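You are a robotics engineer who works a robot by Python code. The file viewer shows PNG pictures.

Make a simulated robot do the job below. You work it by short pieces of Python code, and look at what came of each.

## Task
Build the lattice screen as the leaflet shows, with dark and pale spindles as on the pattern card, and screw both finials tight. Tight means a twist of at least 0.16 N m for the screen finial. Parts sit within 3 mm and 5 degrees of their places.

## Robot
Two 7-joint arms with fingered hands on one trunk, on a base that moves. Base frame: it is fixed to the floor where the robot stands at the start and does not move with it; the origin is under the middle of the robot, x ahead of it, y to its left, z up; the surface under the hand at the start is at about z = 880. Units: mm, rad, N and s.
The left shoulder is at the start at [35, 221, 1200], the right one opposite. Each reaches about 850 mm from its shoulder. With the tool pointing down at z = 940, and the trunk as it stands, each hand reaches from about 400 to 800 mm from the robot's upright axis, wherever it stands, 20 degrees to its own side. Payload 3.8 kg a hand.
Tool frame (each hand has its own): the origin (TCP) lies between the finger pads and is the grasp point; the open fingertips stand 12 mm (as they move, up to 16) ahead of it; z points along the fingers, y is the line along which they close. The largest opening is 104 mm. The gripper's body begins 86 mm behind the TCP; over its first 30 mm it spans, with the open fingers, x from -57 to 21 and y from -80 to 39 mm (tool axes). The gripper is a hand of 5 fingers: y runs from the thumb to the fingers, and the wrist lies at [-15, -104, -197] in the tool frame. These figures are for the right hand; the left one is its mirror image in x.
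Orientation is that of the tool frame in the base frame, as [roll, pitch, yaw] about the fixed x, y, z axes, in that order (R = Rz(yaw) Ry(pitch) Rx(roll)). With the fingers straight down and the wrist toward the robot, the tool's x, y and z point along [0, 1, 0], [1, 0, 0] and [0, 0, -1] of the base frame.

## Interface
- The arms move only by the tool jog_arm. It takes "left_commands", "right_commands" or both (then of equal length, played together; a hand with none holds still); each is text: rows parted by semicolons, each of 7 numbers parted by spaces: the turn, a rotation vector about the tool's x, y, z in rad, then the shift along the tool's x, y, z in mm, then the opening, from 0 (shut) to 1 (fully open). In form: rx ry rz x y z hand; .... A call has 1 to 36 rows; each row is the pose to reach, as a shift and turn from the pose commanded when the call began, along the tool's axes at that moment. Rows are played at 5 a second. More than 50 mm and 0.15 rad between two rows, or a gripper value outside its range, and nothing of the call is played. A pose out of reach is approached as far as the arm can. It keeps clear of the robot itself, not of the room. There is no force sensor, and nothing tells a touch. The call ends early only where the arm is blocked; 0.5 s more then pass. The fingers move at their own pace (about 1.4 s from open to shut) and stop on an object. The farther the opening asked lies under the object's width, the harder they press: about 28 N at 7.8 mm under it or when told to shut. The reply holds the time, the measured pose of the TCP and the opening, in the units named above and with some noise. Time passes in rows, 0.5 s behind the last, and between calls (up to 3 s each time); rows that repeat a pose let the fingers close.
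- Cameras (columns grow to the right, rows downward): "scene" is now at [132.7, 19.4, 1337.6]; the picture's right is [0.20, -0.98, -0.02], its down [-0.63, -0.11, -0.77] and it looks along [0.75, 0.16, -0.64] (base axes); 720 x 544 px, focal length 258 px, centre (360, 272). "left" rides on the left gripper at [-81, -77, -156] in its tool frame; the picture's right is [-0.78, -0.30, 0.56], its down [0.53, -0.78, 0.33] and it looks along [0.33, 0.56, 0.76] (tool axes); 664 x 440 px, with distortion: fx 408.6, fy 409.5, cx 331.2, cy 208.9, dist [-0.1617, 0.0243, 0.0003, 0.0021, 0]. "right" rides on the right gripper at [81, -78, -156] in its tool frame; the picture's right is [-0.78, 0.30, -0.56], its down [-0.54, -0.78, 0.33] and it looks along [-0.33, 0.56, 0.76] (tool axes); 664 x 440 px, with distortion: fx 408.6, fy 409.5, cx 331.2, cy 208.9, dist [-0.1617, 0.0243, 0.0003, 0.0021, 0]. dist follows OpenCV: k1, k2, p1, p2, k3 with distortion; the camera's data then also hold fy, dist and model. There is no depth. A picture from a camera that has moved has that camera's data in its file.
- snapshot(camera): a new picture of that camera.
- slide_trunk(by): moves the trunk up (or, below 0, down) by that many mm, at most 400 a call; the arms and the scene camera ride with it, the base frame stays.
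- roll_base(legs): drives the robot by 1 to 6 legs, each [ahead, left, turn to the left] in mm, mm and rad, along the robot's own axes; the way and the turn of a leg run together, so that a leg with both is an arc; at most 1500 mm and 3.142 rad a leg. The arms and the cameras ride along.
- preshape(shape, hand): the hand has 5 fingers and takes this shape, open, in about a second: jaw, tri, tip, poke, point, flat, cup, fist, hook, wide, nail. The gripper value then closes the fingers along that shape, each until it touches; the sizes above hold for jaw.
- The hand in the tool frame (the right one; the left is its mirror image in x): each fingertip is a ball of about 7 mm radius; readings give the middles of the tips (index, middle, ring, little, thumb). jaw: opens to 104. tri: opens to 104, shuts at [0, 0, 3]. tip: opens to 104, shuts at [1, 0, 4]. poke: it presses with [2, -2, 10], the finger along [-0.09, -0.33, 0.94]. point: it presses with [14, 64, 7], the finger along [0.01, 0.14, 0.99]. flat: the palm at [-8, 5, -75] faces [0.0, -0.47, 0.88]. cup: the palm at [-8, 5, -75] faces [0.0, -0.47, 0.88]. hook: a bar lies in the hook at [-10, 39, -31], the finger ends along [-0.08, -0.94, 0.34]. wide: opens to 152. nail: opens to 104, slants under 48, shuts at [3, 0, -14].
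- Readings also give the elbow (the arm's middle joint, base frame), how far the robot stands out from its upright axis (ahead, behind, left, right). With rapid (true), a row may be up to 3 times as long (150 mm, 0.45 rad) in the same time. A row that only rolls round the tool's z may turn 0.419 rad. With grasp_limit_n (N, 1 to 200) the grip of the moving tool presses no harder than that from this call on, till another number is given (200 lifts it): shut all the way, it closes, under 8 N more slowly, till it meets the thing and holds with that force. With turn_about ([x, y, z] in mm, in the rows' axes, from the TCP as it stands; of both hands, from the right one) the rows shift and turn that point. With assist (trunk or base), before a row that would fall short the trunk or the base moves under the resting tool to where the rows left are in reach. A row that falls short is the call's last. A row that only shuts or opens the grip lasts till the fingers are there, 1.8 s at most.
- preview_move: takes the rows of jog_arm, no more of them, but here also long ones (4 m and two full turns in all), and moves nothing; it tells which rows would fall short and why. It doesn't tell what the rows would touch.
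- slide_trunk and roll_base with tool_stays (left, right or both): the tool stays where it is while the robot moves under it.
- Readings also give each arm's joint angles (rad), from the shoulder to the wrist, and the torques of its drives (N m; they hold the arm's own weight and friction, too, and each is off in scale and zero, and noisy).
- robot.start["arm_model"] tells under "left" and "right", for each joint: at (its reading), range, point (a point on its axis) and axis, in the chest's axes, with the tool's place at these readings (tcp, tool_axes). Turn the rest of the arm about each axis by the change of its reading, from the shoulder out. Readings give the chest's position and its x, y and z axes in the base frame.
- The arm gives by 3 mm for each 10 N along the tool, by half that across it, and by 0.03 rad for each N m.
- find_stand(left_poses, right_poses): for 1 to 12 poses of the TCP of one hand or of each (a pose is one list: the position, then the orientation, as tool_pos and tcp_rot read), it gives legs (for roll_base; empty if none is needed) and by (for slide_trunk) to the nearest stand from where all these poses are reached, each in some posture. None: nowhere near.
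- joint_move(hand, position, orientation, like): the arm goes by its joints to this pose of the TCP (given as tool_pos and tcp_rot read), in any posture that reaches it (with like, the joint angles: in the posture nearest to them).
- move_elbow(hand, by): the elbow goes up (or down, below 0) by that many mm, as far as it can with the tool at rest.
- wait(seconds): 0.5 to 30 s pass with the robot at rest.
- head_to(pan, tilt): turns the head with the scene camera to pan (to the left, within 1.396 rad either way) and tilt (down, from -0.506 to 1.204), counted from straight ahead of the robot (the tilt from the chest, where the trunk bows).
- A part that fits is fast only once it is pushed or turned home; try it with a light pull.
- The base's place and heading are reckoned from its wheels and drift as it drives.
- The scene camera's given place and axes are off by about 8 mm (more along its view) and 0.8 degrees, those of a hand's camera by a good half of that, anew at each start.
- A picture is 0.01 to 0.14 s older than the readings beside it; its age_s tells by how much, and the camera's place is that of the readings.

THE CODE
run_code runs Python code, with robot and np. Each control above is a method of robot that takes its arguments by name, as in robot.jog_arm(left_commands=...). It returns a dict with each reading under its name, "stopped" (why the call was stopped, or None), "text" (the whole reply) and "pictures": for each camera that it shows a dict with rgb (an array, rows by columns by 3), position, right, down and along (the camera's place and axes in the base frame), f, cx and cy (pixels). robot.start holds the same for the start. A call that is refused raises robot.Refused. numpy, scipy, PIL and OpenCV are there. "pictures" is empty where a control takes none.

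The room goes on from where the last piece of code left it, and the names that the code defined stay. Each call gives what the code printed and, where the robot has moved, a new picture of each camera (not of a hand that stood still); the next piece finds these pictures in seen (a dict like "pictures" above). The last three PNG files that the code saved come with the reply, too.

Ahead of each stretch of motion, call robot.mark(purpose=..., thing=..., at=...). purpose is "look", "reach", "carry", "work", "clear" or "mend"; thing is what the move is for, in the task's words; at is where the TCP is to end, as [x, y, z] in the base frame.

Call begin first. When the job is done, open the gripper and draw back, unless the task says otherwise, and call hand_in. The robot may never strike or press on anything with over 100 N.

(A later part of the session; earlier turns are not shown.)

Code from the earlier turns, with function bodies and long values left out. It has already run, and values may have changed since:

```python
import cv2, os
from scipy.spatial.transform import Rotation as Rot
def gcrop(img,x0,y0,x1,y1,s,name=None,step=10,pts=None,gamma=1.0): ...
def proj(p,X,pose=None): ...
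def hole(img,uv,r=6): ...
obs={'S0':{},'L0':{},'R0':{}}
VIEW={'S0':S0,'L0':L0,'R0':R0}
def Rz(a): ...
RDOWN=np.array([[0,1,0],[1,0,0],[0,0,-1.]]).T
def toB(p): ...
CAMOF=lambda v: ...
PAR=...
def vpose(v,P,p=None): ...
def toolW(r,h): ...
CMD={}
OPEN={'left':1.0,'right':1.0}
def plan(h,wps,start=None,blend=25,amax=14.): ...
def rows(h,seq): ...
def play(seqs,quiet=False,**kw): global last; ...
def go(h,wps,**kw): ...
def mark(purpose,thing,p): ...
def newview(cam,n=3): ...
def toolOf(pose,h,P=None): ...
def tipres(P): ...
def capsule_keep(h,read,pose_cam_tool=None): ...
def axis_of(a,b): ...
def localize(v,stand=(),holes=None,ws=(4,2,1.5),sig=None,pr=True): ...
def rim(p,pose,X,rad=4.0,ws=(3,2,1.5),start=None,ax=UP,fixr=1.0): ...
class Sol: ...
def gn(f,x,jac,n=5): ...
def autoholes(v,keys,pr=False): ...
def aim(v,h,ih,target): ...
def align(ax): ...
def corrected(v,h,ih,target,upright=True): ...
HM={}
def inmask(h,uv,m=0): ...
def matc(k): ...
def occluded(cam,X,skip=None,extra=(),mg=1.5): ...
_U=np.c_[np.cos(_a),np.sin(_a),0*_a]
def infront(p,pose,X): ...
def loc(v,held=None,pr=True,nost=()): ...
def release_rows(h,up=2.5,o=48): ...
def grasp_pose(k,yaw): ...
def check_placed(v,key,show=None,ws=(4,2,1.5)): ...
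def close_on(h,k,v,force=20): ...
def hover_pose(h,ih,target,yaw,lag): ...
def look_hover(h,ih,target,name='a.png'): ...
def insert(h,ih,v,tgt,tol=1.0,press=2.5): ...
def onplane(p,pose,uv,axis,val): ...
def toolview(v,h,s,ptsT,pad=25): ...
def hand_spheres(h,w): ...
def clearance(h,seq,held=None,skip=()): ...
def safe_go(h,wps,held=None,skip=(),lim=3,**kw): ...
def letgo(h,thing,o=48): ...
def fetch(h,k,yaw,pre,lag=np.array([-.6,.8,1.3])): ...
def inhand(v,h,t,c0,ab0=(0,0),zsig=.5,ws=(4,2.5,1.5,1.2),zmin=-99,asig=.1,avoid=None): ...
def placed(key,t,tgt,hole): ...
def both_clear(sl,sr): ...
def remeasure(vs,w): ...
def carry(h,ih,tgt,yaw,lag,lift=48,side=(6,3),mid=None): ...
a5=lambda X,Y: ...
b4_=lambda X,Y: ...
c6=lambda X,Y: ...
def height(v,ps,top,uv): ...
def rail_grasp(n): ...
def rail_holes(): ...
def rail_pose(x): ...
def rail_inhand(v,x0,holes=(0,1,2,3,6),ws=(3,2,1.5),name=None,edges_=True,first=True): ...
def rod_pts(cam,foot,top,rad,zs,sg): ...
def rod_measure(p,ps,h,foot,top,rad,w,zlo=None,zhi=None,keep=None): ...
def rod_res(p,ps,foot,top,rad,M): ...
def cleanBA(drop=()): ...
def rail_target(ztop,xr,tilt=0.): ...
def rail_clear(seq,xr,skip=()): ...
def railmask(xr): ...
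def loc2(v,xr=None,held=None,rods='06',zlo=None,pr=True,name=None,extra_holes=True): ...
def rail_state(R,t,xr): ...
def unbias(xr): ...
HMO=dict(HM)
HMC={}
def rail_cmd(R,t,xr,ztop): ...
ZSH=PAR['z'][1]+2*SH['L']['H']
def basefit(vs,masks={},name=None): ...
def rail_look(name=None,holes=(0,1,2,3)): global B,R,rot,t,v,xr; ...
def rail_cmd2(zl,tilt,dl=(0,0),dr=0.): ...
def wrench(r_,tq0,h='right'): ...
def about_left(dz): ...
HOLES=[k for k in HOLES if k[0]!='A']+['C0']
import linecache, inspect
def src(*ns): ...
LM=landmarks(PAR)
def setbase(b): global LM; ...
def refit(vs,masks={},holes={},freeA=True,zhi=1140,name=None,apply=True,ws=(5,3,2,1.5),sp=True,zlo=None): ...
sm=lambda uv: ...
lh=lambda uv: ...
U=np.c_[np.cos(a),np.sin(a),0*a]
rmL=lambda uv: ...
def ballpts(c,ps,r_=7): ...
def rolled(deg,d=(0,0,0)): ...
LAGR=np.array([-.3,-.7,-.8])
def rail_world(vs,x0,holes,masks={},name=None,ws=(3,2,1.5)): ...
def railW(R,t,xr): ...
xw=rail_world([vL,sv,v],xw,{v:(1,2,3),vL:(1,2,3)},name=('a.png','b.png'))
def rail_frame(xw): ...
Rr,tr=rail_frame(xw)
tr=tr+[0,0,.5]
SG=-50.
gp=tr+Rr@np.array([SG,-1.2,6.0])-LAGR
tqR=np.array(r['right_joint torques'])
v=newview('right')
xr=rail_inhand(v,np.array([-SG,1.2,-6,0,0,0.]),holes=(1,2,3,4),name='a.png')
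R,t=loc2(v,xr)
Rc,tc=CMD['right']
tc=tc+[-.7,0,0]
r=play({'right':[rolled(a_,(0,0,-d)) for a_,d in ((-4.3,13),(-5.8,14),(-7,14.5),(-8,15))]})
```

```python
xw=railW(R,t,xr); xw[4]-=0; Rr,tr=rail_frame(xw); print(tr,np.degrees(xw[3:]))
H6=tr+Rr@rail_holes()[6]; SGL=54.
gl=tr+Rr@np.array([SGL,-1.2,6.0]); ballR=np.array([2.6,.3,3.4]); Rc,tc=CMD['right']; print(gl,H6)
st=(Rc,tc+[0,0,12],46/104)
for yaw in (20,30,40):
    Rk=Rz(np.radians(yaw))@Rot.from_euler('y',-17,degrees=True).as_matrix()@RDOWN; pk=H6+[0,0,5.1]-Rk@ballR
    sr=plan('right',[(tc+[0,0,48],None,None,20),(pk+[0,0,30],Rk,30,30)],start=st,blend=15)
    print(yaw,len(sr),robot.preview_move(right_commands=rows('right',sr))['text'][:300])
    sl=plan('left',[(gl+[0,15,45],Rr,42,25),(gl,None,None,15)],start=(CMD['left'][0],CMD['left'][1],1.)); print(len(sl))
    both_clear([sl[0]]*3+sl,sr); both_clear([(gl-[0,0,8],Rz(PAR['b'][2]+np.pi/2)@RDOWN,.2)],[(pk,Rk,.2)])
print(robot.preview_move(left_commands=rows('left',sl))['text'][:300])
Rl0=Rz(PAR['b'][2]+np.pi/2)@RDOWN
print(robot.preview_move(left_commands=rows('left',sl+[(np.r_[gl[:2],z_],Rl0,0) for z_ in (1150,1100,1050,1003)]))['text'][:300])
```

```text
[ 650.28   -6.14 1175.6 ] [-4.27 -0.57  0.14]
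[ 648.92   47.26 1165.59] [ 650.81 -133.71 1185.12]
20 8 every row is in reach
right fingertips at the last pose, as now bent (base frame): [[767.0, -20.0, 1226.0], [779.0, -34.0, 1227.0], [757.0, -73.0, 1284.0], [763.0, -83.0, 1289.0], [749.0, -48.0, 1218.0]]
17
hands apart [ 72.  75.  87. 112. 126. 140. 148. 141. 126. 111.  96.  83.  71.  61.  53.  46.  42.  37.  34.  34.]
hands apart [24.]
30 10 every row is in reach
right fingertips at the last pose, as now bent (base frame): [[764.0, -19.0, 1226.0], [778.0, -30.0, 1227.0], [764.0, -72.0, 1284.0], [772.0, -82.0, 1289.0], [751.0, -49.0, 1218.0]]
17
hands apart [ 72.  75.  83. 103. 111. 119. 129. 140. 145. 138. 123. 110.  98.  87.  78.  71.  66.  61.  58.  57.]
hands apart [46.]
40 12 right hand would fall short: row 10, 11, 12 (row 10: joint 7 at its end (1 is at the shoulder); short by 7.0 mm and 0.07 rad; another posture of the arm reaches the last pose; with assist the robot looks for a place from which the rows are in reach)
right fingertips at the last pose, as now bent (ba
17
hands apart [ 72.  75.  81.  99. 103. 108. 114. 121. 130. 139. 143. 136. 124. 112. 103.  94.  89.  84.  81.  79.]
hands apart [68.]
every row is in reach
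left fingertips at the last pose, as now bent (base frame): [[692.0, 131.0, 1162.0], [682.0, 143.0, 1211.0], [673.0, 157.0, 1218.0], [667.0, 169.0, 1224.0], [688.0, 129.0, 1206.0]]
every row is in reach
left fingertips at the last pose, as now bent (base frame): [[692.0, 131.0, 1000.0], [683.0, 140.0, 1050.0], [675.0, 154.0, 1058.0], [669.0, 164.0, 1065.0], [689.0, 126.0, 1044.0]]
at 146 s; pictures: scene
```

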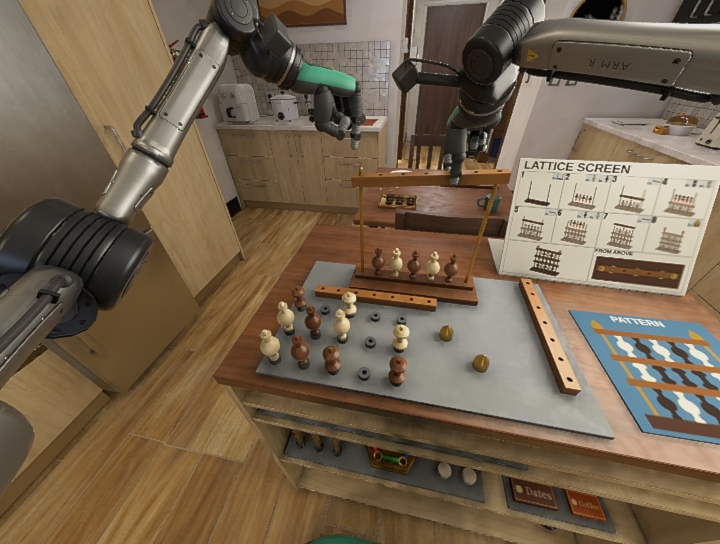

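```python
mark('mend','first rail',gl)
last=robot.preshape(shape='tri',hand='left'); OPEN['left']=1.
Rc,tc=CMD['right']
r=play({'right':[(tc+[0,0,6],Rc,0),(tc+[0,0,12],Rc,0),(tc+[0,0,12],Rc,46/104)]},quiet=True)
Rk=Rz(np.radians(27))@Rot.from_euler('y',-17,degrees=True).as_matrix()@RDOWN; pk=H6+[0,0,5.1]-Rk@ballR
sr=plan('right',[(tc+[0,0,48],None,None,20),(pk+[0,0,26],Rk,30,26)],blend=15)
LAGL=np.array([-1.5,0,.4]); Rgl=Rot.from_euler('y',.8,degrees=True).as_matrix()@Rr
sl=plan('left',[(gl+[0,15,45],Rgl,42,36),(gl-LAGL,None,None,15)]); print(len(sl),len(sr)); both_clear(sl,sr)
r=play({'left':sl,'right':sr}); tqL=np.array(r['left_joint torques'])
last=robot.preshape(shape='poke',hand='right'); OPEN['right']=1.; tqR=np.array(last['right_joint torques']); print(last['right_fingertips'],last['left_fingertips'])
vL=newview('left',4); v=newview('right',4)
```

```text
14 10
hands apart [72. 61. 47. 42. 39. 40. 45. 55. 64. 65. 61. 56. 53. 51.]
left at [ 649.6    47.03 1165.5 ] err [-0.82 -0.23  0.31] rot [-0.21  0.3  -0.11] w 40.7 q [ 1.65  0.26 -1.    1.14  0.9  -1.56  0.74]
right at [ 652.  -136.2 1219.8] err [1.15 0.41 0.41] rot [-0.    0.13 -0.03] w 29.2 q [ 1.98  0.72 -1.52  1.38 -1.59  0.96 -2.89]
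[[2.0, 4.9, 5.2], [-8.7, -2.4, -44.9], [-25.6, -6.7, -49.1], [-37.3, -8.1, -56.7], [11.0, 1.4, -36.3]] [[-9.4, 27.7, 4.0], [8.8, 28.1, 3.6], [25.4, -6.7, -55.6], [35.3, -8.2, -61.3], [-0.5, -28.8, 3.0]]
at 155 s; pictures: scene, right, left
```

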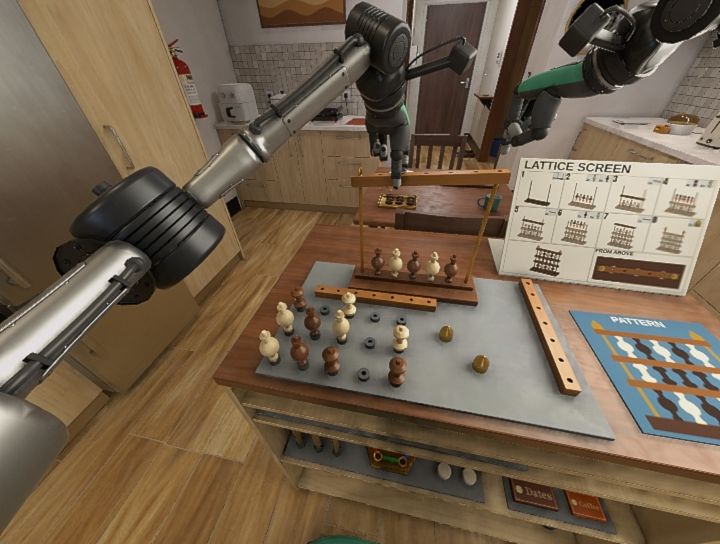

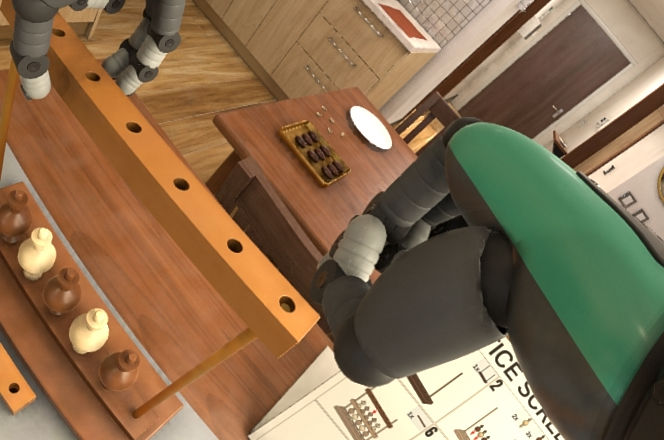

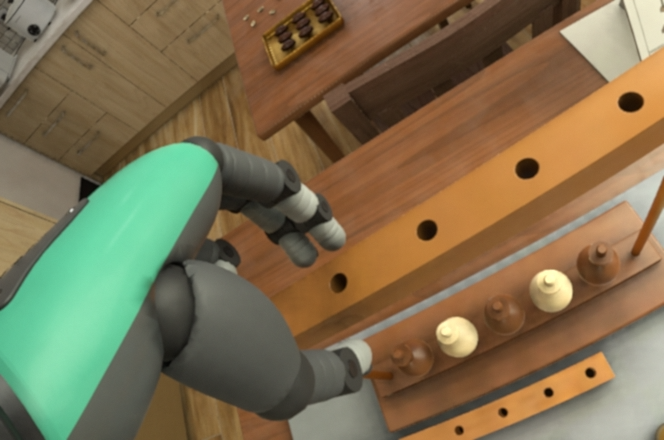

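```python
def wmask(v,xw,grow=5):
    Rr,tr=rail_frame(xw); G=np.array([[x,y,z] for x in np.linspace(-146,146,30) for y in(-13,13) for z in(-1,21)])@Rr.T+tr; p=VIEW[v]; ps=vpose(v,PAR); Hh,Ww=p['rgb'].shape[:2]
    m=np.zeros((Hh,Ww),np.uint8); Xc=(G-ps[1])@ps[0]; ok=(Xc[:,2]>20)&(np.hypot(Xc[:,0],Xc[:,1])<1.45*Xc[:,2]); uv=proj(p,G,ps)
    for i in range(29):
        if ok[4*i:4*i+8].all(): cv2.fillConvexPoly(m,cv2.convexHull(uv[4*i:4*i+8].round().astype(np.int32)),1)
    m=cv2.dilate(m,np.ones((grow,grow),np.uint8))>0
    return lambda uv:m[np.clip(uv[:,1].astype(int),0,Hh-1),np.clip(uv[:,0].astype(int),0,Ww-1)]
def omask(v):
    """where the other hand stands in this view"""
    h=CAMOF(v); p=VIEW[v]; ps=vpose(v,PAR); Hh,Ww=p['rgb'].shape[:2]; m=np.zeros((Hh,Ww),np.uint8)
    for oh in ('left','right'):
        if oh==h: continue
        R_,t_=toolW(p['read'],oh); S=hand_spheres(oh,p['read'][oh+'_grip_width']); X=S[:,:3]@R_.T+t_; Xc=(X-ps[1])@ps[0]
        for q,xc,r_ in zip(proj(p,X,ps),Xc,S[:,3]):
            if xc[2]>30 and np.hypot(xc[0],xc[1])<1.45*xc[2]: cv2.circle(m,(int(q[0]),int(q[1])),int((r_+4)*p['f']/xc[2]),1,-1)
    return lambda uv:m[np.clip(uv[:,1].astype(int),0,Hh-1),np.clip(uv[:,0].astype(int),0,Ww-1)]>0
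def autoholes(v,keys,pr=False):
    p=VIEW[v]; obs.setdefault(v,{}); pose=vpose(v,PAR); Ms=[]; g=p['rgb'][...,0].astype(np.float32)
    for k in keys:
        uv=proj(p,LM[k],pose)[0]; dist=np.linalg.norm(LM[k]-pose[1]); rp=4.4*p['f']/dist
        if not(rp+2<uv[0]<p['rgb'].shape[1]-rp-3 and rp+2<uv[1]<p['rgb'].shape[0]-rp-3): continue
        # darkest blob of the hole's own outline, with a bright ring round it
        best=None; inn=proj(p,LM[k]+2.5*_U,pose); out=proj(p,LM[k]+6.8*_U,pose); sr_=int(min(9,max(3,rp)))
        d=np.stack(np.meshgrid(np.arange(-sr_,sr_+.1),np.arange(-sr_,sr_+.1)),-1).reshape(-1,2)
        smp=lambda Q:cv2.remap(g,(Q[None,:,0]+d[:,:1]).astype(np.float32),(Q[None,:,1]+d[:,1:]).astype(np.float32),cv2.INTER_LINEAR,borderMode=cv2.BORDER_REPLICATE)
        sc=np.percentile(smp(out),25,axis=1)-smp(inn).mean(1); c=uv+d[sc.argmax()]
        if sc.max()<12: continue
        if v[0]=='S': c=hole(p['rgb'],c,int(round(rp+2)))[0]; rad=e=0
        else: c,rad,e,M=rim(p,pose,LM[k],rad=4.72 if k[1] in '06' else 4.38,start=c,ws=(1.8,1.4,1.2),fixr=5); Ms.append(M)
        obs[v][k]=c
        if pr: print(v,k,c,c-uv,'dia',round(2*rad,2),'e',round(e,2))
    return Ms
def visible(v,X,masks=(),r_=7):
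    p=VIEW[v]; ps=vpose(v,PAR); h=CAMOF(v); uv=proj(p,X+r_*_U,ps)
    return bool(infront(p,ps,X)[0] and (h=='scene' or not inmask(h,uv).any()) and not any(m(uv).any() for m in masks))
def look_rail(vs,xw,skip=(),name=None,freeA=True,apply=True,zhi=1140,held='left'):
    ms={};hs={};rh={}
    for v in vs:
        PAR.setdefault('v'+v,np.zeros(6)); a_,b_=wmask(v,xw),omask(v); ms[v]=(lambda a_,b_:lambda uv:a_(uv)|b_(uv))(a_,b_)
        hs[v]=[k for k in HOLES if visible(v,LM[k],(a_,b_)) and not occluded(vpose(v,PAR)[1],LM[k]+6*_U).any()]
        Rr,tr=rail_frame(xw); rh[v]=[i for i in range(7) if i not in skip and v[0]!='S' and visible(v,tr+Rr@rail_holes()[i],(b_,))]
    refit(vs,masks=ms,holes=hs,freeA=freeA,zhi=zhi); print('   holes',{v:(list(obs[v]),rh[v]) for v in vs})
    xw=rail_world(vs,xw,rh,masks={v:omask(v) for v in vs},name=name)
    for v in vs:
        if v[0]=='S': continue
        h=CAMOF(v); R_,t_=toolOf(vpose(v,PAR),h); Rc,tc=VIEW[v]['cmd'][h]; Rr,tr=rail_frame(xw)
        print('  ',h,'tool',t_,'-cmd',t_-tc,'rot-cmd',np.degrees(Rot.from_matrix(R_@Rc.T).as_rotvec()),*(('rail in hand',(tr-t_)@R_,np.degrees(Rot.from_matrix(R_.T@Rr).as_rotvec())) if h==held else ()))
    return xw
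s_=inspect.getsource(rail_world).replace("k=(g>1.5)&(abs(E0[k0][:,0])>28)","k=(g>1.5)"); exec(s_,globals())
HM['left']=HMO['left']|HMC['left']
xw=look_rail([v,vL],xw,skip=(0,6),name=('a.png','b.png'))
Rr,tr=rail_frame(xw); H6=tr+Rr@rail_holes()[6]; R,t=toolOf(vpose(v,PAR),'right'); print('ball',R@ballR+t,'hole',H6,'rod',LM['t6'])
```

```text
base [650.22  -6.97] -89.98 change [ 0.19 -0.4 ] -0.1 sd [0.63 0.62] 0.09 | A [579.78  79.3 ] -90.39
   R41 [-0.07  0.05 -0.04] [-0.13 -0.11  0.27] [('0', 34, 0.09), ('6', 144, 0.32)]
   L30 [-0.02  0.01 -0.06] [ 0.19  0.16 -0.15] [('6', 78, 0.05)]
   holes {'R41': (['A6'], [3, 4, 5]), 'L30': (['A4', 'A5', 'A6'], [3, 4, 5])}
['R41', 'L30'] rail top [ 650.88   -6.31 1175.91] rot [-4.21  3.82 -0.05] sd [0.07 0.04 0.1 ] [0.1  0.15 0.08] 
   mouths: left [ -0.88  -1.15 -34.76] right [ -0.46  -0.46 -15.97] hole px [-0.   0.   0.1  0.   0.3  0.1  0.1 -0.2 -0.1  0.  -0.4  0. ]
   right tool [ 652.89 -137.69 1219.08] -cmd [ 2.04 -1.09 -0.3 ] rot-cmd [-0.02  0.   -0.06]
   left tool [ 651.04   46.07 1165.54] -cmd [ 0.62 -1.19  0.34] rot-cmd [-0.23  0.16 -0.07] rail in hand [-53.02  -0.42  -6.24] [3.42 0.28 0.12]
ball [ 652.85 -134.8  1215.92] hole [ 651.14 -133.88 1185.3 ] rod [ 650.28 -134.9  1181.38]
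at 155 s; pictures: a.png, b.png
```

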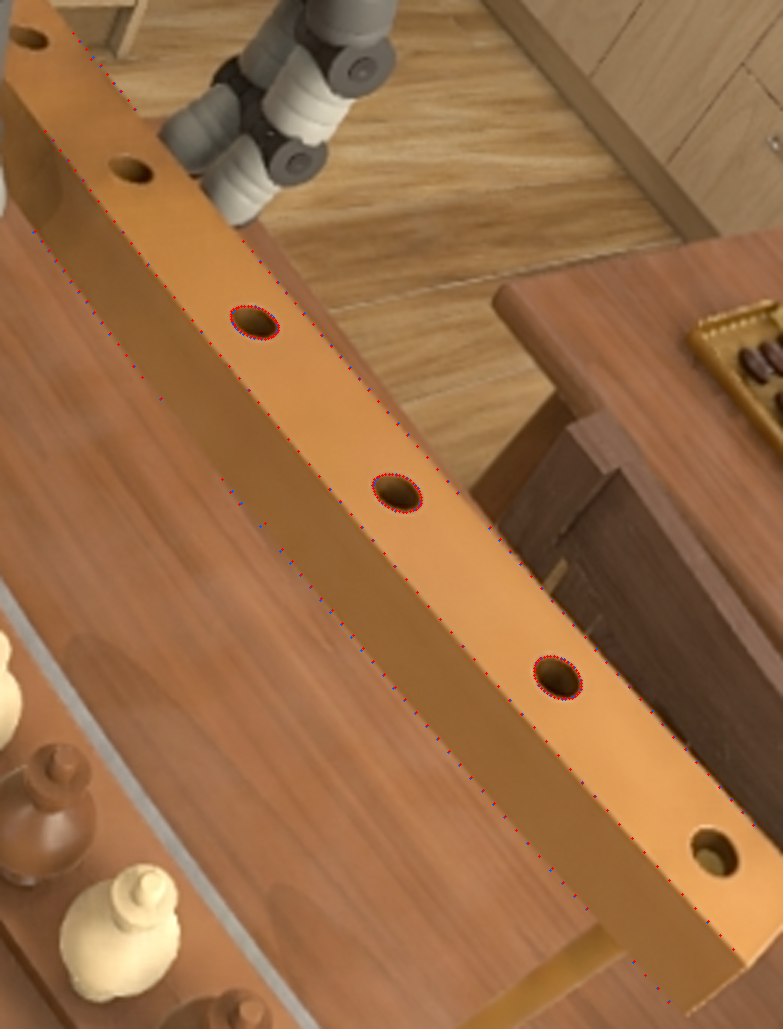

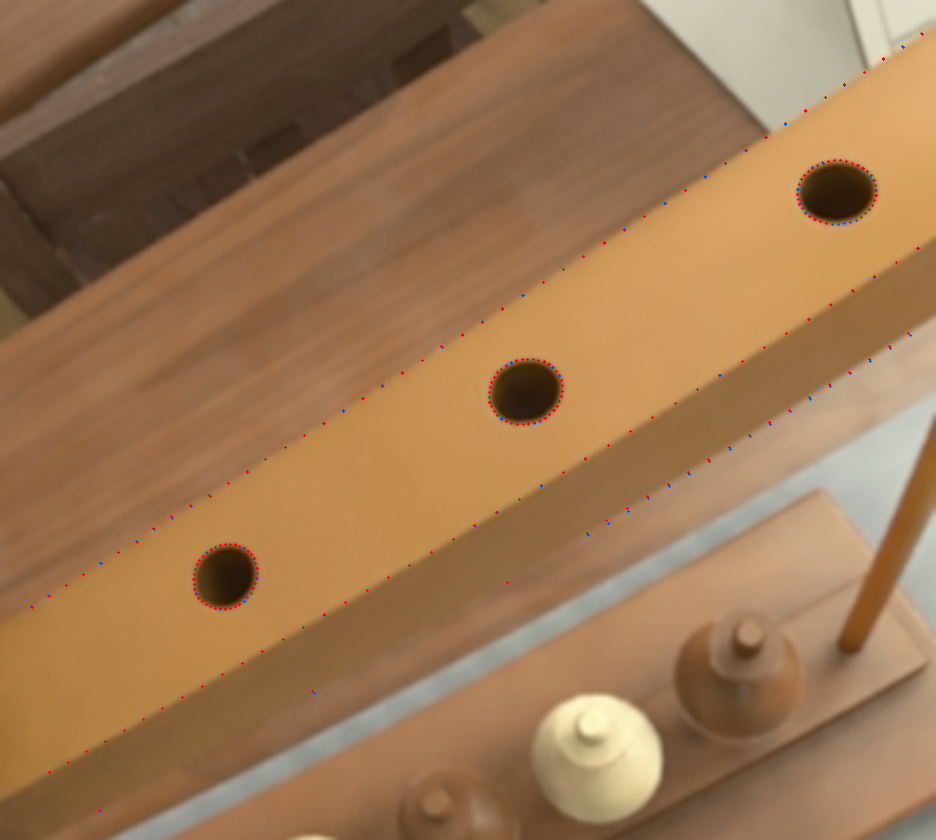

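```python
Rl,tl=CMD['left']; Rc,tc=CMD['right']; tl=tl+[-1.5,0,0]
TK=tc+(np.r_[650.7,-134.4,H6[2]+5.1]-(R@ballR+t)); print(TK-tc)
r=play({'left':[(tl,Rl,34/104),(tl,Rl,0)]},quiet=True); print(r['left_fingertips'],r['left_grip_width'])
mark('mend','first rail',TK)
r=play({'right':[(TK+[0,0,d],Rc,1) for d in (19,11,5,1.5,-1.5)]}); wrench(r,tqR); print(r['right_fingertips'])
HM['left']=HMC['left']
v=newview('right',3); PAR['v'+v]=PAR['vR41'].copy(); ps=vpose(v,PAR)
gcrop(VIEW[v]['rgb'],250,220,400,350,8,'a.png',step=0,gamma=.7,pts=proj(VIEW[v],np.r_[ballpts(H6+[0,0,5.1],ps)[::2],H6+4.75*U[::4]],ps));
```

```text
[ -2.15   0.4  -25.52]
[[-9.1, 16.7, 4.0], [8.2, 17.4, 2.7], [25.0, -7.2, -60.1], [36.5, -8.2, -66.7], [0.5, -16.1, 2.7]] 18.2
right at [ 650.24 -137.14 1194.2 ] err [ 1.54 -0.92  1.83] rot [-0.    0.13 -0.03] w 0.0 q [ 1.94  0.76 -1.53  1.44 -1.63  0.91 -2.85]
hand exerts F [ 1.11  0.07 -1.77] M [ 0.05  0.07 -0.03] sd [1.47 0.96 0.84 0.17 0.25 0.18]
[[2.0, 0.7, 3.3], [-8.5, -2.8, -46.5], [-24.9, -6.7, -55.0], [-37.0, -8.8, -61.1], [6.2, -3.7, -42.1]]
at 158 s; pictures: scene, right, left, a.png
```

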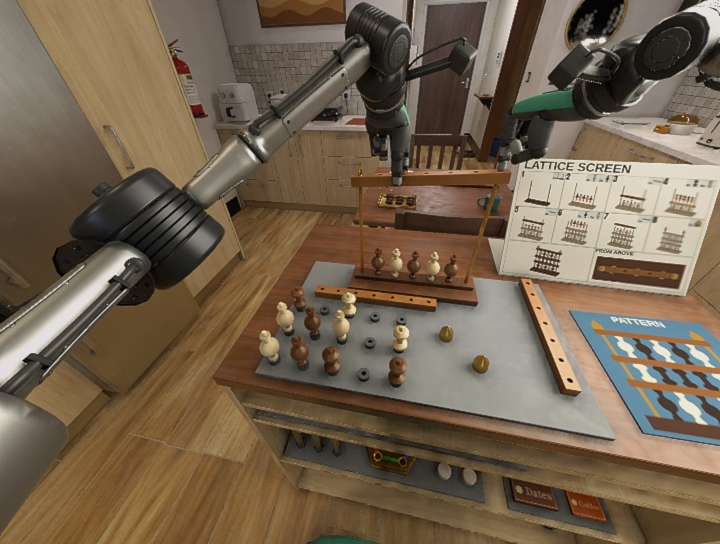

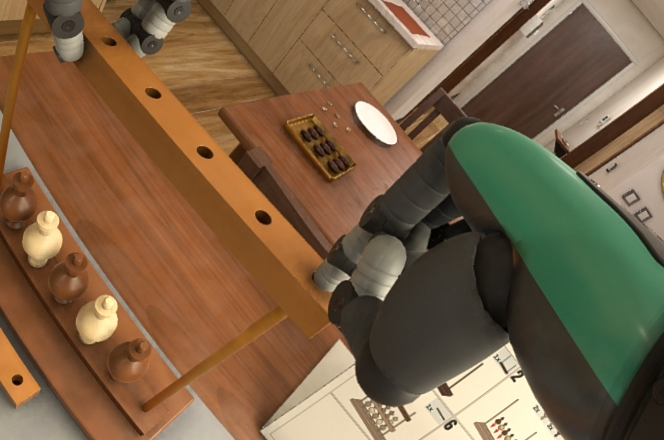

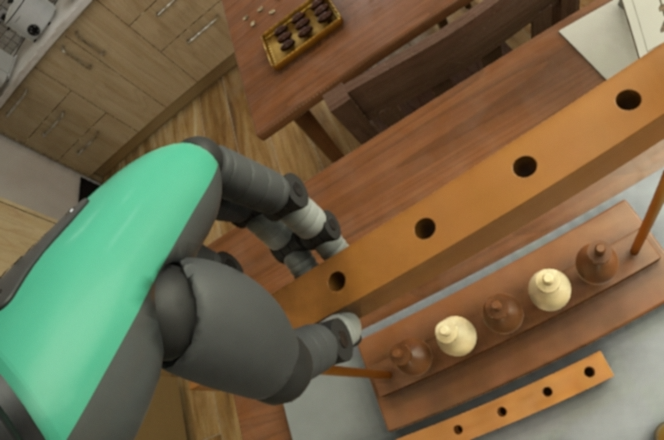

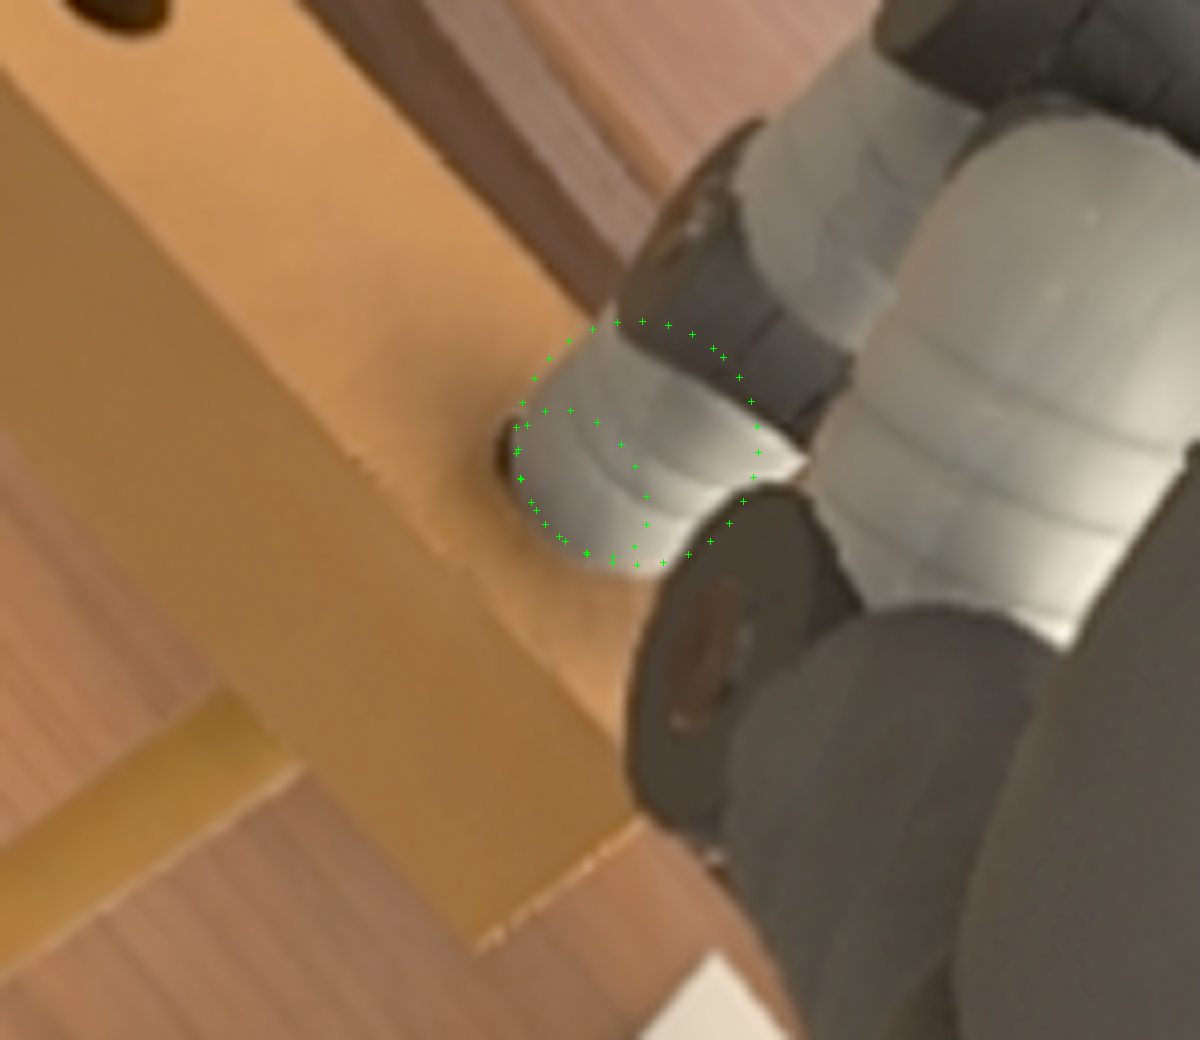

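```python
r=play({'right':[(TK+[0,1.0+d*.04,-d],Rc,1) for d in (3.5,7,10,13,15.5,17.5)]}); wrench(r,tqR); wrench(r,tqL,'left'); print(r['right_fingertips'],r['left_fingertips'])
v=newview('right',3); vL=newview('left',3)
xw=look_rail([v,vL],xw,skip=(0,6))
gcrop(VIEW[v]['rgb'],250,220,400,350,8,'a.png',step=0,gamma=.7);
```

```text
right at [ 647.63 -136.13 1189.6 ] err [-1.07 -1.62 13.23] rot [ 0.33 -0.53  0.03] w 0.0 q [ 1.93  0.77 -1.54  1.46 -1.65  0.89 -2.84]
hand exerts F [  6.24   4.27 -20.96] M [0.33 0.   0.24] sd [1.49 0.97 0.84 0.17 0.25 0.19]
hand exerts F [-4.1  -0.19  2.43] M [-0.05 -0.    0.1 ] sd [1.27 0.93 0.97 0.18 0.27 0.12]
[[2.0, 0.7, 3.3], [-8.5, -2.8, -46.5], [-24.9, -6.7, -55.0], [-37.0, -8.8, -61.1], [6.2, -3.7, -42.1]] [[-8.6, 17.1, 3.8], [9.0, 16.7, 3.7], [24.9, -4.2, -66.3], [36.9, -5.4, -71.4], [0.5, -16.1, 2.7]]
base [649.74  -7.1 ] -89.93 change [-0.48 -0.13] 0.05 sd [0.61 0.62] 0.08 | A [579.3   78.89] -90.17
   R43 [-0.06  0.03 -0.1 ] [-0.26 -0.53  0.28] [('0', 84, 0.13), ('6', 142, 0.25)]
   L31 [-0.03  0.05 -0.01] [ 0.32 -0.25 -0.59] [('0', 58, 0.09), ('6', 82, 0.04)]
   holes {'R43': (['A6'], [3, 4, 5]), 'L31': (['A3', 'A4', 'A5', 'A6'], [3, 4, 5])}
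['R43', 'L31'] rail top [ 649.62   -7.04 1172.65] rot [-1.53  2.51  0.01] sd [0.06 0.04 0.09] [0.08 0.14 0.06] 
   mouths: left [ -1.09  -0.52 -32.12] right [ -0.91  -0.43 -25.28] hole px [-0.3 -0.4 -0.2 -0.1 -0.2 -0.1  0.2 -0.4  0.1 -0.2 -0.1 -0.2]
   right tool [ 649.68 -135.98 1187.34] -cmd [ 0.98 -1.47 10.97] rot-cmd [ 0.27 -0.71  0.05]
   left tool [ 648.73   45.76 1164.25] -cmd [-0.19 -1.5  -0.94] rot-cmd [-0.17  0.   -0.12] rail in hand [-53.29   0.71  -4.29] [ 2.27  2.91 -0.01]
at 160 s; pictures: scene, right, a.png
```

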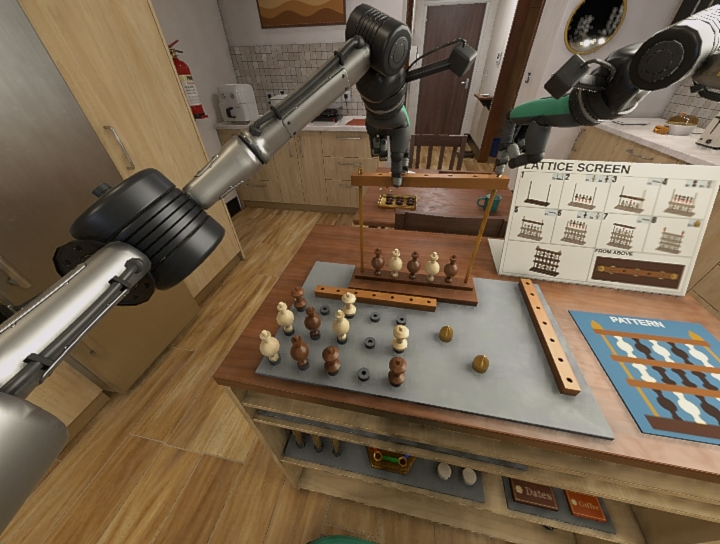

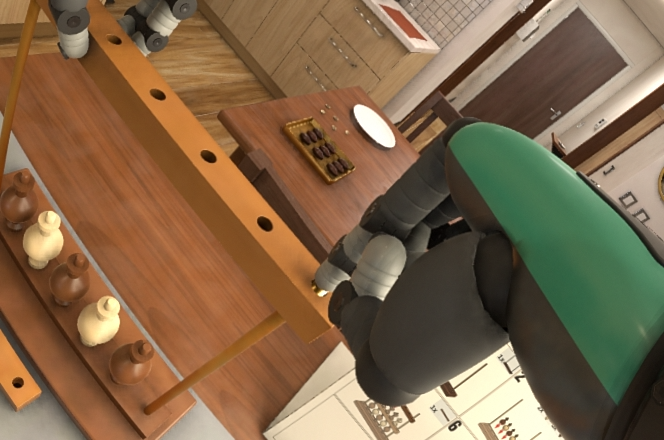

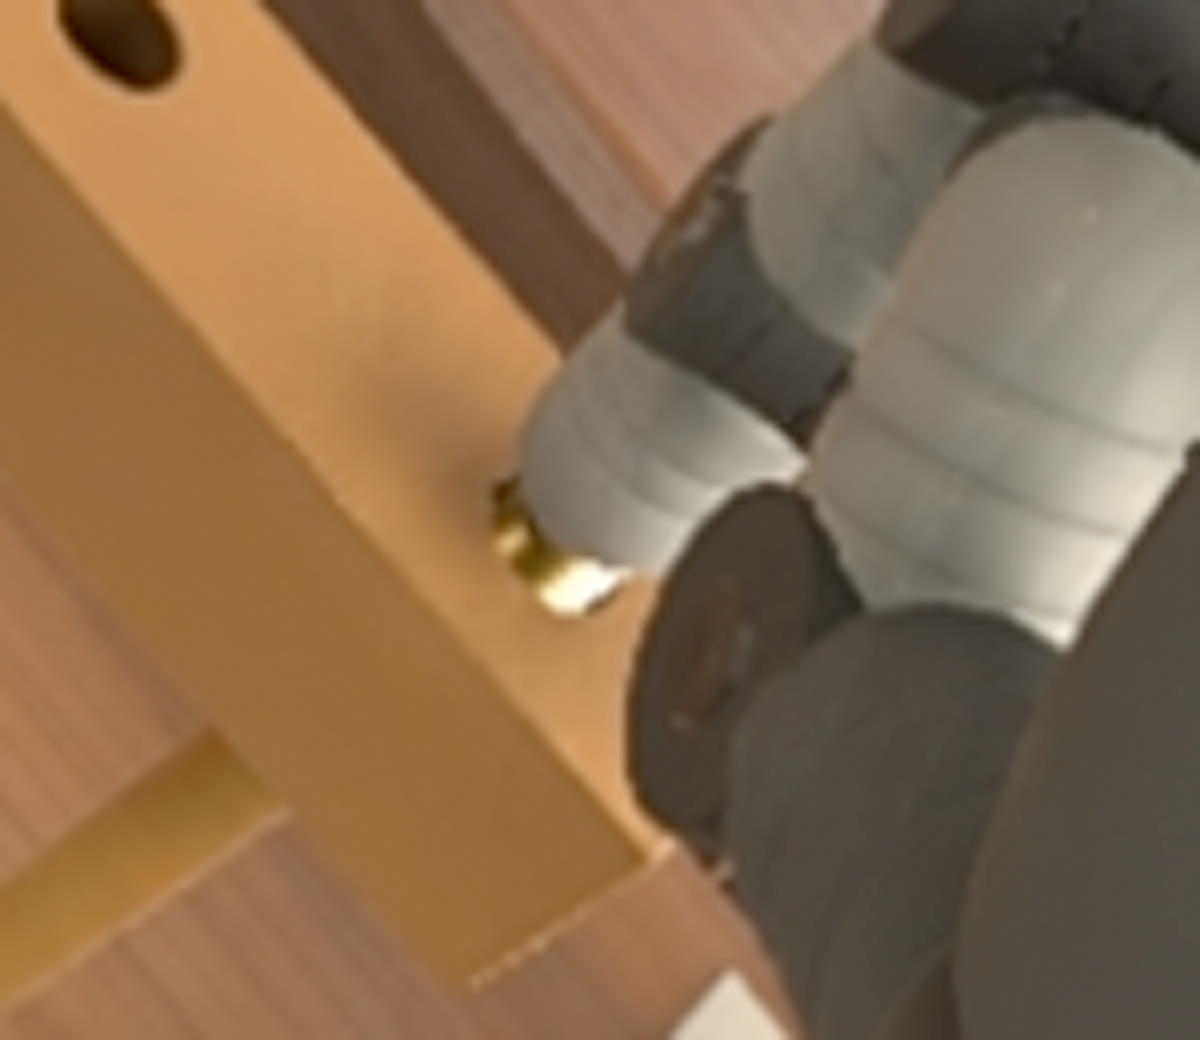

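```python
def rail_goal(h,v,xw,ztop,tilt=0.,dxy=(0,0),zlag=.3):
    """command that sets the held rail over the rods with its top's middle at ztop"""
    R_,t_=toolOf(vpose(v,PAR),h); Rc,tc=VIEW[v]['cmd'][h]; Rr,tr=rail_frame(xw)
    Rn,tn=rail_frame(np.r_[LM['b3'][:2]+dxy,ztop,np.radians(tilt),0,0]); Q=Rn@Rr.T; tt=tn+Q@(t_-tr); lag=t_-tc; lag[2]=zlag
    return tt-lag,Q@Rc
Rc,tc=CMD['right']
pn,Rn=rail_goal('left',vL,xw,xw[2]-12,dxy=(.3,.2)); print(pn-CMD['left'][1])
mark('carry','first rail',np.r_[pn[:2],ZSH+20-5])
sr=plan('right',[(tc+[0,0,18],None,None,7),(tc+[-4,-8,42],None,None,18)]); sl=plan('left',[(pn,Rn,0,4)]); print(len(sr),len(sl))
r=play({'right':sr,'left':[(CMD['left'][1],CMD['left'][0],0)]*2+sl}); wrench(r,tqL,'left'); print(r['left_fingertips'])
v=newview('right',3); vL=newview('left',3)
xw=look_rail([v,vL],np.r_[LM['b3'][:2],xw[2]-12,0,0,0],skip=(0,6))
```

```text
[  0.77   0.34 -11.85]
5 5
right at [ 643.95 -144.04 1218.1 ] err [-0.75 -1.53 -0.27] rot [0.12 0.13 0.03] w 0.0 q [ 1.97  0.76 -1.5   1.42 -1.6   0.96 -2.88]
left at [ 649.55   48.01 1152.5 ] err [-0.14  0.41 -0.84] rot [ 0.1  -0.16  0.14] w 16.8 q [ 1.63  0.3  -1.06  1.22  0.87 -1.52  0.79]
hand exerts F [2.08 0.63 1.16] M [-0.21  0.22  0.03] sd [1.28 0.94 0.94 0.18 0.26 0.13]
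[[-9.0, 15.7, 4.4], [9.3, 15.9, 4.2], [24.9, -4.2, -66.3], [36.9, -5.4, -71.4], [0.5, -16.1, 2.7]]
base [649.35  -6.15] -89.9 change [-0.39  0.95] 0.03 sd [0.67 0.64] 0.08 | A [578.15  79.8 ] -89.89
   R44 [-0.01  0.1  -0.12] [0.55 0.29 1.  ] [('0', 67, 0.12), ('6', 128, 0.23)]
   L32 [-0.02  0.02  0.04] [-0.74  0.36 -1.42] [('0', 75, 0.13), ('6', 28, 0.08)]
   holes {'R44': (['A6'], [3, 4, 5]), 'L32': (['A4', 'A5', 'A6'], [3, 4, 5])}
['R44', 'L32'] rail top [ 650.13   -6.15 1159.18] rot [ 0.66 -0.3   0.02] sd [0.09 0.04 0.14] [0.13 0.15 0.09] 
   mouths: left [  0.83   0.22 -40.73] right [  0.92   0.24 -43.65] hole px [ 0.1  0.2  0.   0.   0.2  0.1 -0.  -0.1 -0.2 -0.1 -0.3 -0.1]
   right tool [ 644.86 -142.7  1217.95] -cmd [ 0.16 -0.19 -0.42] rot-cmd [-0.08 -0.06  0.02]
   left tool [ 650.     46.79 1152.77] -cmd [ 0.31 -0.8  -0.57] rot-cmd [ 0.01 -0.16  0.04] rail in hand [-53.19   0.14  -3.88] [2.14 3.38 0.13]
at 162 s; pictures: scene, right, left
```

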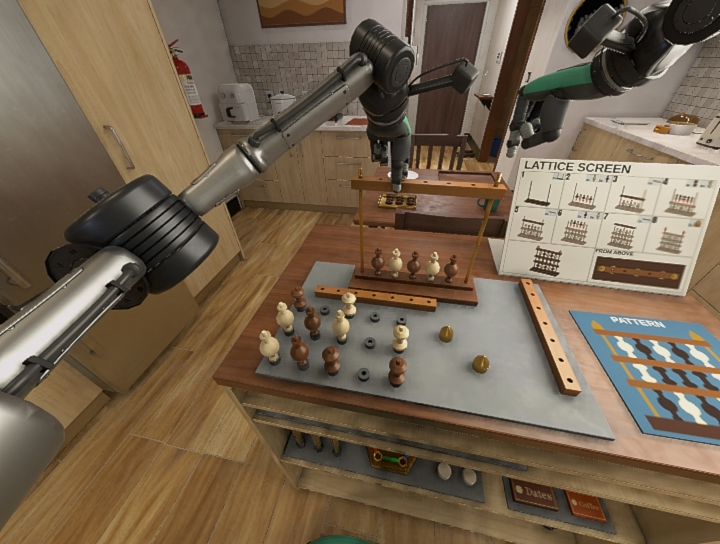

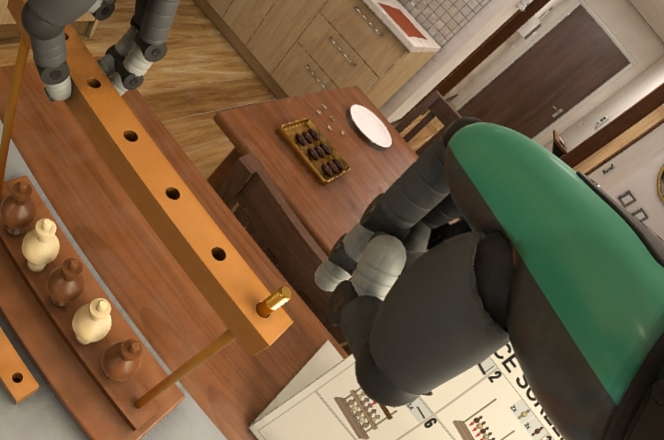

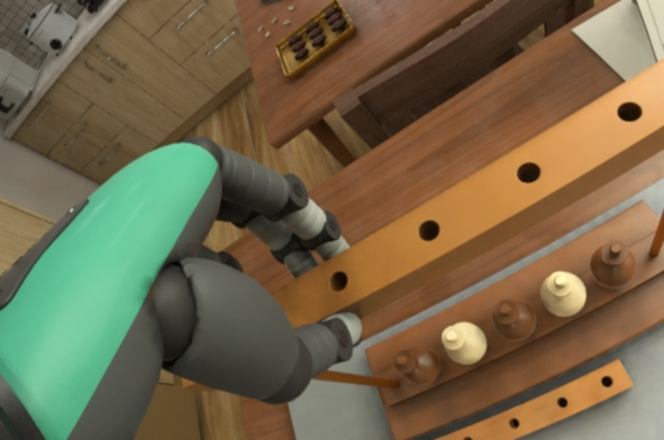

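```python
def slide(h,vh,ztop,tilt=0.,dxy=(0,0),speed=7,others=('right',),zlag=-.3):
    global xw,v,vL
    pn,Rn=rail_goal(h,vh,xw,ztop,tilt,dxy,zlag); Rc,tc=CMD[h]; print('step',pn-tc,np.degrees(Rot.from_matrix(Rn@Rc.T).as_rotvec()))
    mid=np.r_[pn[:2],tc[2]+max(-5,(pn[2]-tc[2])*.5)]
    r=play({h:plan(h,[(mid,Rn,0,speed),(pn,Rn,0,speed)],blend=2)},quiet=True); wrench(r,tqL if h=='left' else tqR,h); print(r[h+'_fingertips'][:2],r[h+'_fingertips'][4])
    vs=[newview(h,3)]+[newview(o,3) for o in others]
    xw=look_rail(vs,np.r_[LM['b3'][:2],ztop,np.radians(tilt),0,0],skip=(0,6),held=h); return vs
vL,v=slide('left',vL,xw[2]-25,tilt=-.3)
```

```text
step [ -0.79  -0.12 -26.15] [-0.96  0.3  -0.02]
hand exerts F [0.07 1.14 2.31] M [-0.22  0.    0.08] sd [1.29 0.95 0.92 0.18 0.26 0.13]
[[-6.8, 16.6, 4.1], [9.5, 17.9, 3.6]] [0.5, -16.1, 2.7]
base [648.8   -5.88] -89.89 change [-0.55  0.27] 0.01 sd [0.65 0.64] 0.08 | A [578.07  80.13] -90.24
   L33 [-0.02 -0.01 -0.  ] [-0.7   0.13 -1.08] [('0', 51, 0.08), ('6', 35, 0.07)]
   R45 [-0.04  0.07 -0.06] [0.27 0.3  0.63] [('0', 43, 0.11), ('6', 109, 0.19)]
   holes {'L33': (['A4', 'A5', 'A6'], [3, 4, 5]), 'R45': (['A6'], [3, 4, 5])}
['L33', 'R45'] rail top [ 649.34   -5.76 1132.57] rot [ 0.6  -0.01  0.21] sd [0.1  0.05 0.19] [0.18 0.15 0.1 ] 
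   mouths: left [  0.07   0.32 -67.47] right [  1.01   0.34 -70.14] hole px [ 0.3 -0.2 -0.1  0.3 -0.3  0.5  0.5  0.2  0.3  0.   0.2 -0.1]
   left tool [ 648.41   46.52 1126.87] -cmd [-0.49 -0.97 -0.32] rot-cmd [ 0.15  0.21 -0.04] rail in hand [-52.53   0.91  -2.43] [ 1.75  4.15 -0.16]
   right tool [ 644.52 -142.64 1217.28] -cmd [-0.18 -0.13 -1.1 ] rot-cmd [-0.04  0.02 -0.01]
at 163 s; pictures: scene, left
```

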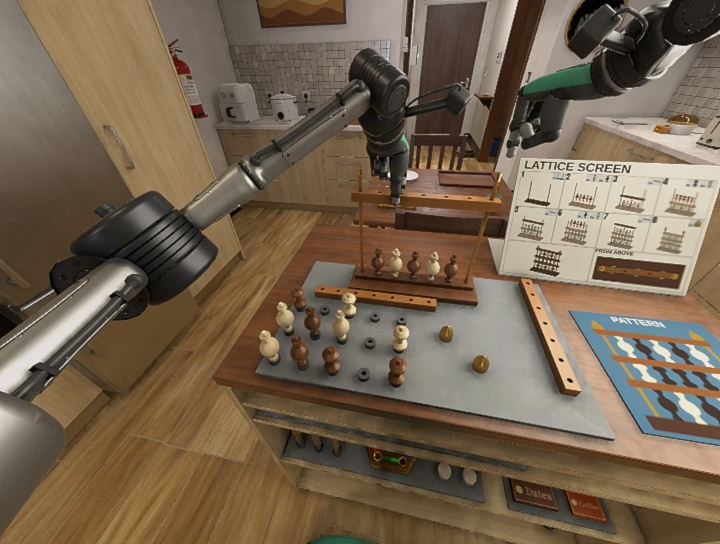

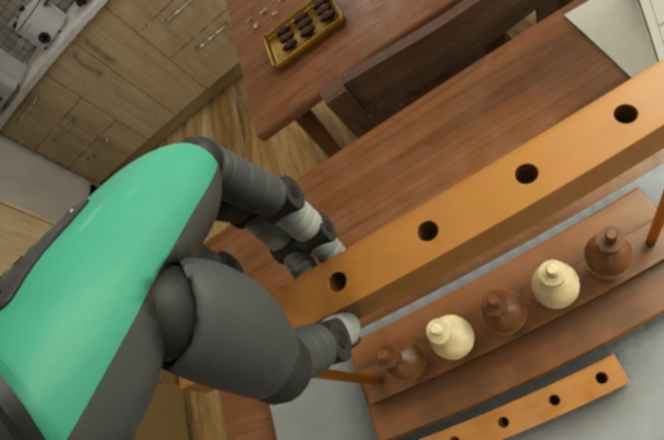

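```python
import io,contextlib
def inhand_only(vv,x0w,holes):
    with contextlib.redirect_stdout(io.StringIO()): x_=rail_world([vv],x0w,{vv:holes})
    R_,t_=toolOf(vpose(vv,PAR),CAMOF(vv)); Rr,tr=rail_frame(x_); Rt=R_.T@Rr; tt=(tr-t_)@R_
    s_=-tt[0]/Rt[0,0]; print(vv,'in hand',tt,np.degrees(Rot.from_matrix(Rt).as_rotvec()),'top at the fingers',(tt+s_*Rt[:,0])[1:],'world tilt',np.degrees(x_[3:])); return x_
for vv,x0 in (('L30',np.r_[650.88,-6.31,1175.91,np.radians([-4.21,3.82,-.05])]),('L31',np.r_[649.62,-7.04,1172.65,np.radians([-1.53,2.51,0])]),('L32',np.r_[650.13,-6.15,1159.18,np.radians([.66,-.3,0])]),('L33',xw)): inhand_only(vv,x0,(2,3,4,5))
```

```text
L30 in hand [-53.05  -0.52  -6.4 ] [3.56 0.31 0.06] top at the fingers [-0.45 -6.69] world tilt [-4.19  3.95 -0.08]
L31 in hand [-53.18   0.67  -4.29] [2.11 2.91 0.  ] top at the fingers [ 0.72 -6.99] world tilt [-1.53  2.35 -0.03]
L32 in hand [-53.23   0.12  -3.89] [2.06 3.51 0.08] top at the fingers [ 0.25 -7.15] world tilt [ 0.78 -0.38  0.05]
L33 in hand [-52.58   0.65  -3.1 ] [ 2.09  4.42 -0.36] top at the fingers [ 0.39 -7.17] world tilt [0.87 0.34 0.41]
at 163 s; pictures: none, as the robot has not moved
```

```python
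for zt in (1097,1060,1023):
    vL,v=slide('left',vL,zt,tilt=-.7,speed=10)
    if abs(np.degrees(xw[3]))>2 or abs(xw[2]-zt)>4: print('check'); break
```

```text
step [ -0.35  -0.26 -36.77] [-1.3   0.01 -0.21]
hand exerts F [0.29 2.35 1.37] M [-0.12  0.13  0.01] sd [1.33 0.97 0.89 0.19 0.26 0.13]
[[-6.8, 16.6, 4.1], [9.5, 17.9, 3.6]] [0.7, -15.9, 2.4]
base [649.77  -5.89] -89.84 change [ 0.97 -0.01] 0.05 sd [0.64 0.63] 0.09 | A [578.69  79.98] -89.96
   L34 [-0.01  0.    0.03] [-0.37  0.22 -0.18] [('0', 28, 0.13), ('6', 26, 0.09)]
   R46 [-0.03  0.02 -0.08] [0.1  0.39 0.18] [('6', 94, 0.21)]
   holes {'L34': (['A5', 'A6'], [3, 4, 5]), 'R46': (['A6'], [3, 4, 5])}
['L34', 'R46'] rail top [ 649.42   -5.59 1098.18] rot [-2.06  0.22 -0.16] sd [0.11 0.05 0.21] [0.19 0.14 0.1 ] 
   mouths: left [  -0.07   -0.5  -107.77] right [ -0.78  -0.34 -98.59] hole px [ 0.1 -0.2 -0.3  0.  -0.2 -0.1  0.1  0.2  0.1 -0.   0.1  0.2]
   left tool [ 648.74   46.17 1089.91] -cmd [ 0.19 -1.06 -0.51] rot-cmd [ 0.31 -0.09  0.02] rail in hand [-52.26   0.88  -3.99] [ 2.27  2.63 -0.02]
   right tool [ 646.14 -143.2  1216.57] -cmd [ 1.44 -0.68 -1.8 ] rot-cmd [-0.03  0.02  0.03]
check
at 164 s; pictures: scene, left
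```

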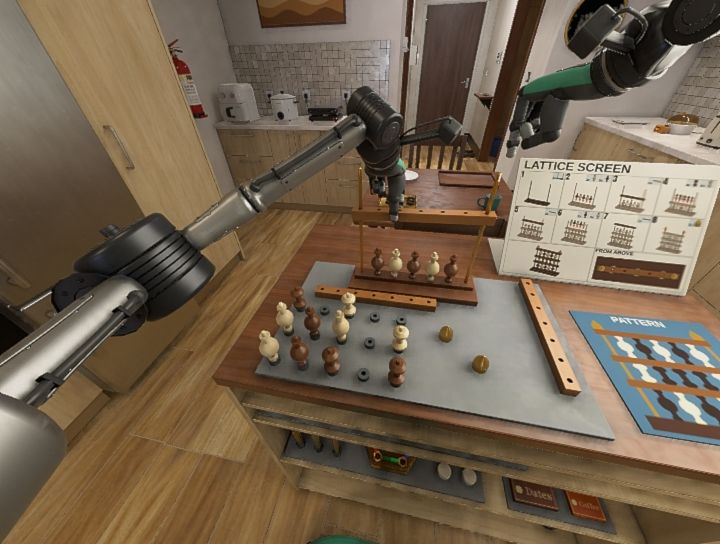

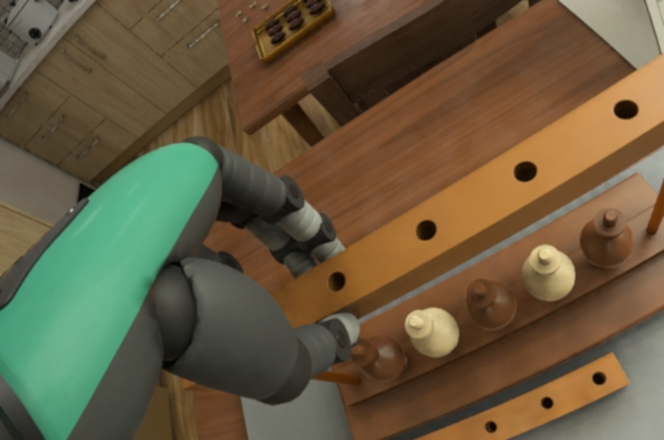

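```python
for zt in (1074,1049,1024):
    vL,v=slide('left',vL,zt,tilt=0,speed=8)
    if abs(np.degrees(xw[3]))>2.2 or abs(xw[2]-zt)>4: print('check'); break
```

```text
step [  0.23  -0.03 -22.53] [ 2.06 -0.22  0.16]
hand exerts F [ -3.78   0.03 -15.97] M [ 0.08 -0.14  0.18] sd [1.34 0.98 0.88 0.18 0.26 0.14]
[[-6.8, 16.6, 4.1], [9.5, 17.9, 3.6]] [0.7, -15.9, 2.4]
base [648.81  -5.76] -89.85 change [-0.96  0.13] -0.0 sd [0.65 0.65] 0.1 | A [578.4   80.29] -90.25
   L35 [ 0.02  0.04 -0.02] [1.4  0.08 0.56] [('0', 23, 0.12), ('6', 9, 0.06)]
   R47 [-0.03  0.01 -0.08] [-0.72 -0.38  0.41] [('6', 92, 0.19)]
   holes {'L35': (['A5', 'A6'], [3, 4, 5]), 'R47': (['A6'], [3, 4, 5])}
['L35', 'R47'] rail top [ 647.95   -6.54 1069.87] rot [-2.46 -1.57 -3.78] sd [0.29 0.19 0.57] [0.7  0.42 0.33] 
   mouths: left [   8.17   -2.04 -136.86] right [  -8.85   -1.29 -126.1 ] hole px [17.9 17.3  1.  -6.2 -0.4  0.4  4.5 -0.4  1.8 -2.8 -5.8 -4.4]
   left tool [ 647.39   45.15 1077.76] -cmd [-1.39 -2.04  9.88] rot-cmd [-0.34 -0.79  0.08] rail in hand [-51.16  -0.1   10.84] [1.52 0.71 3.8 ]
   right tool [ 643.36 -142.96 1218.08] -cmd [-1.34 -0.45 -0.29] rot-cmd [ 0.04 -0.04  0.06]
check
at 165 s; pictures: scene, left
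```

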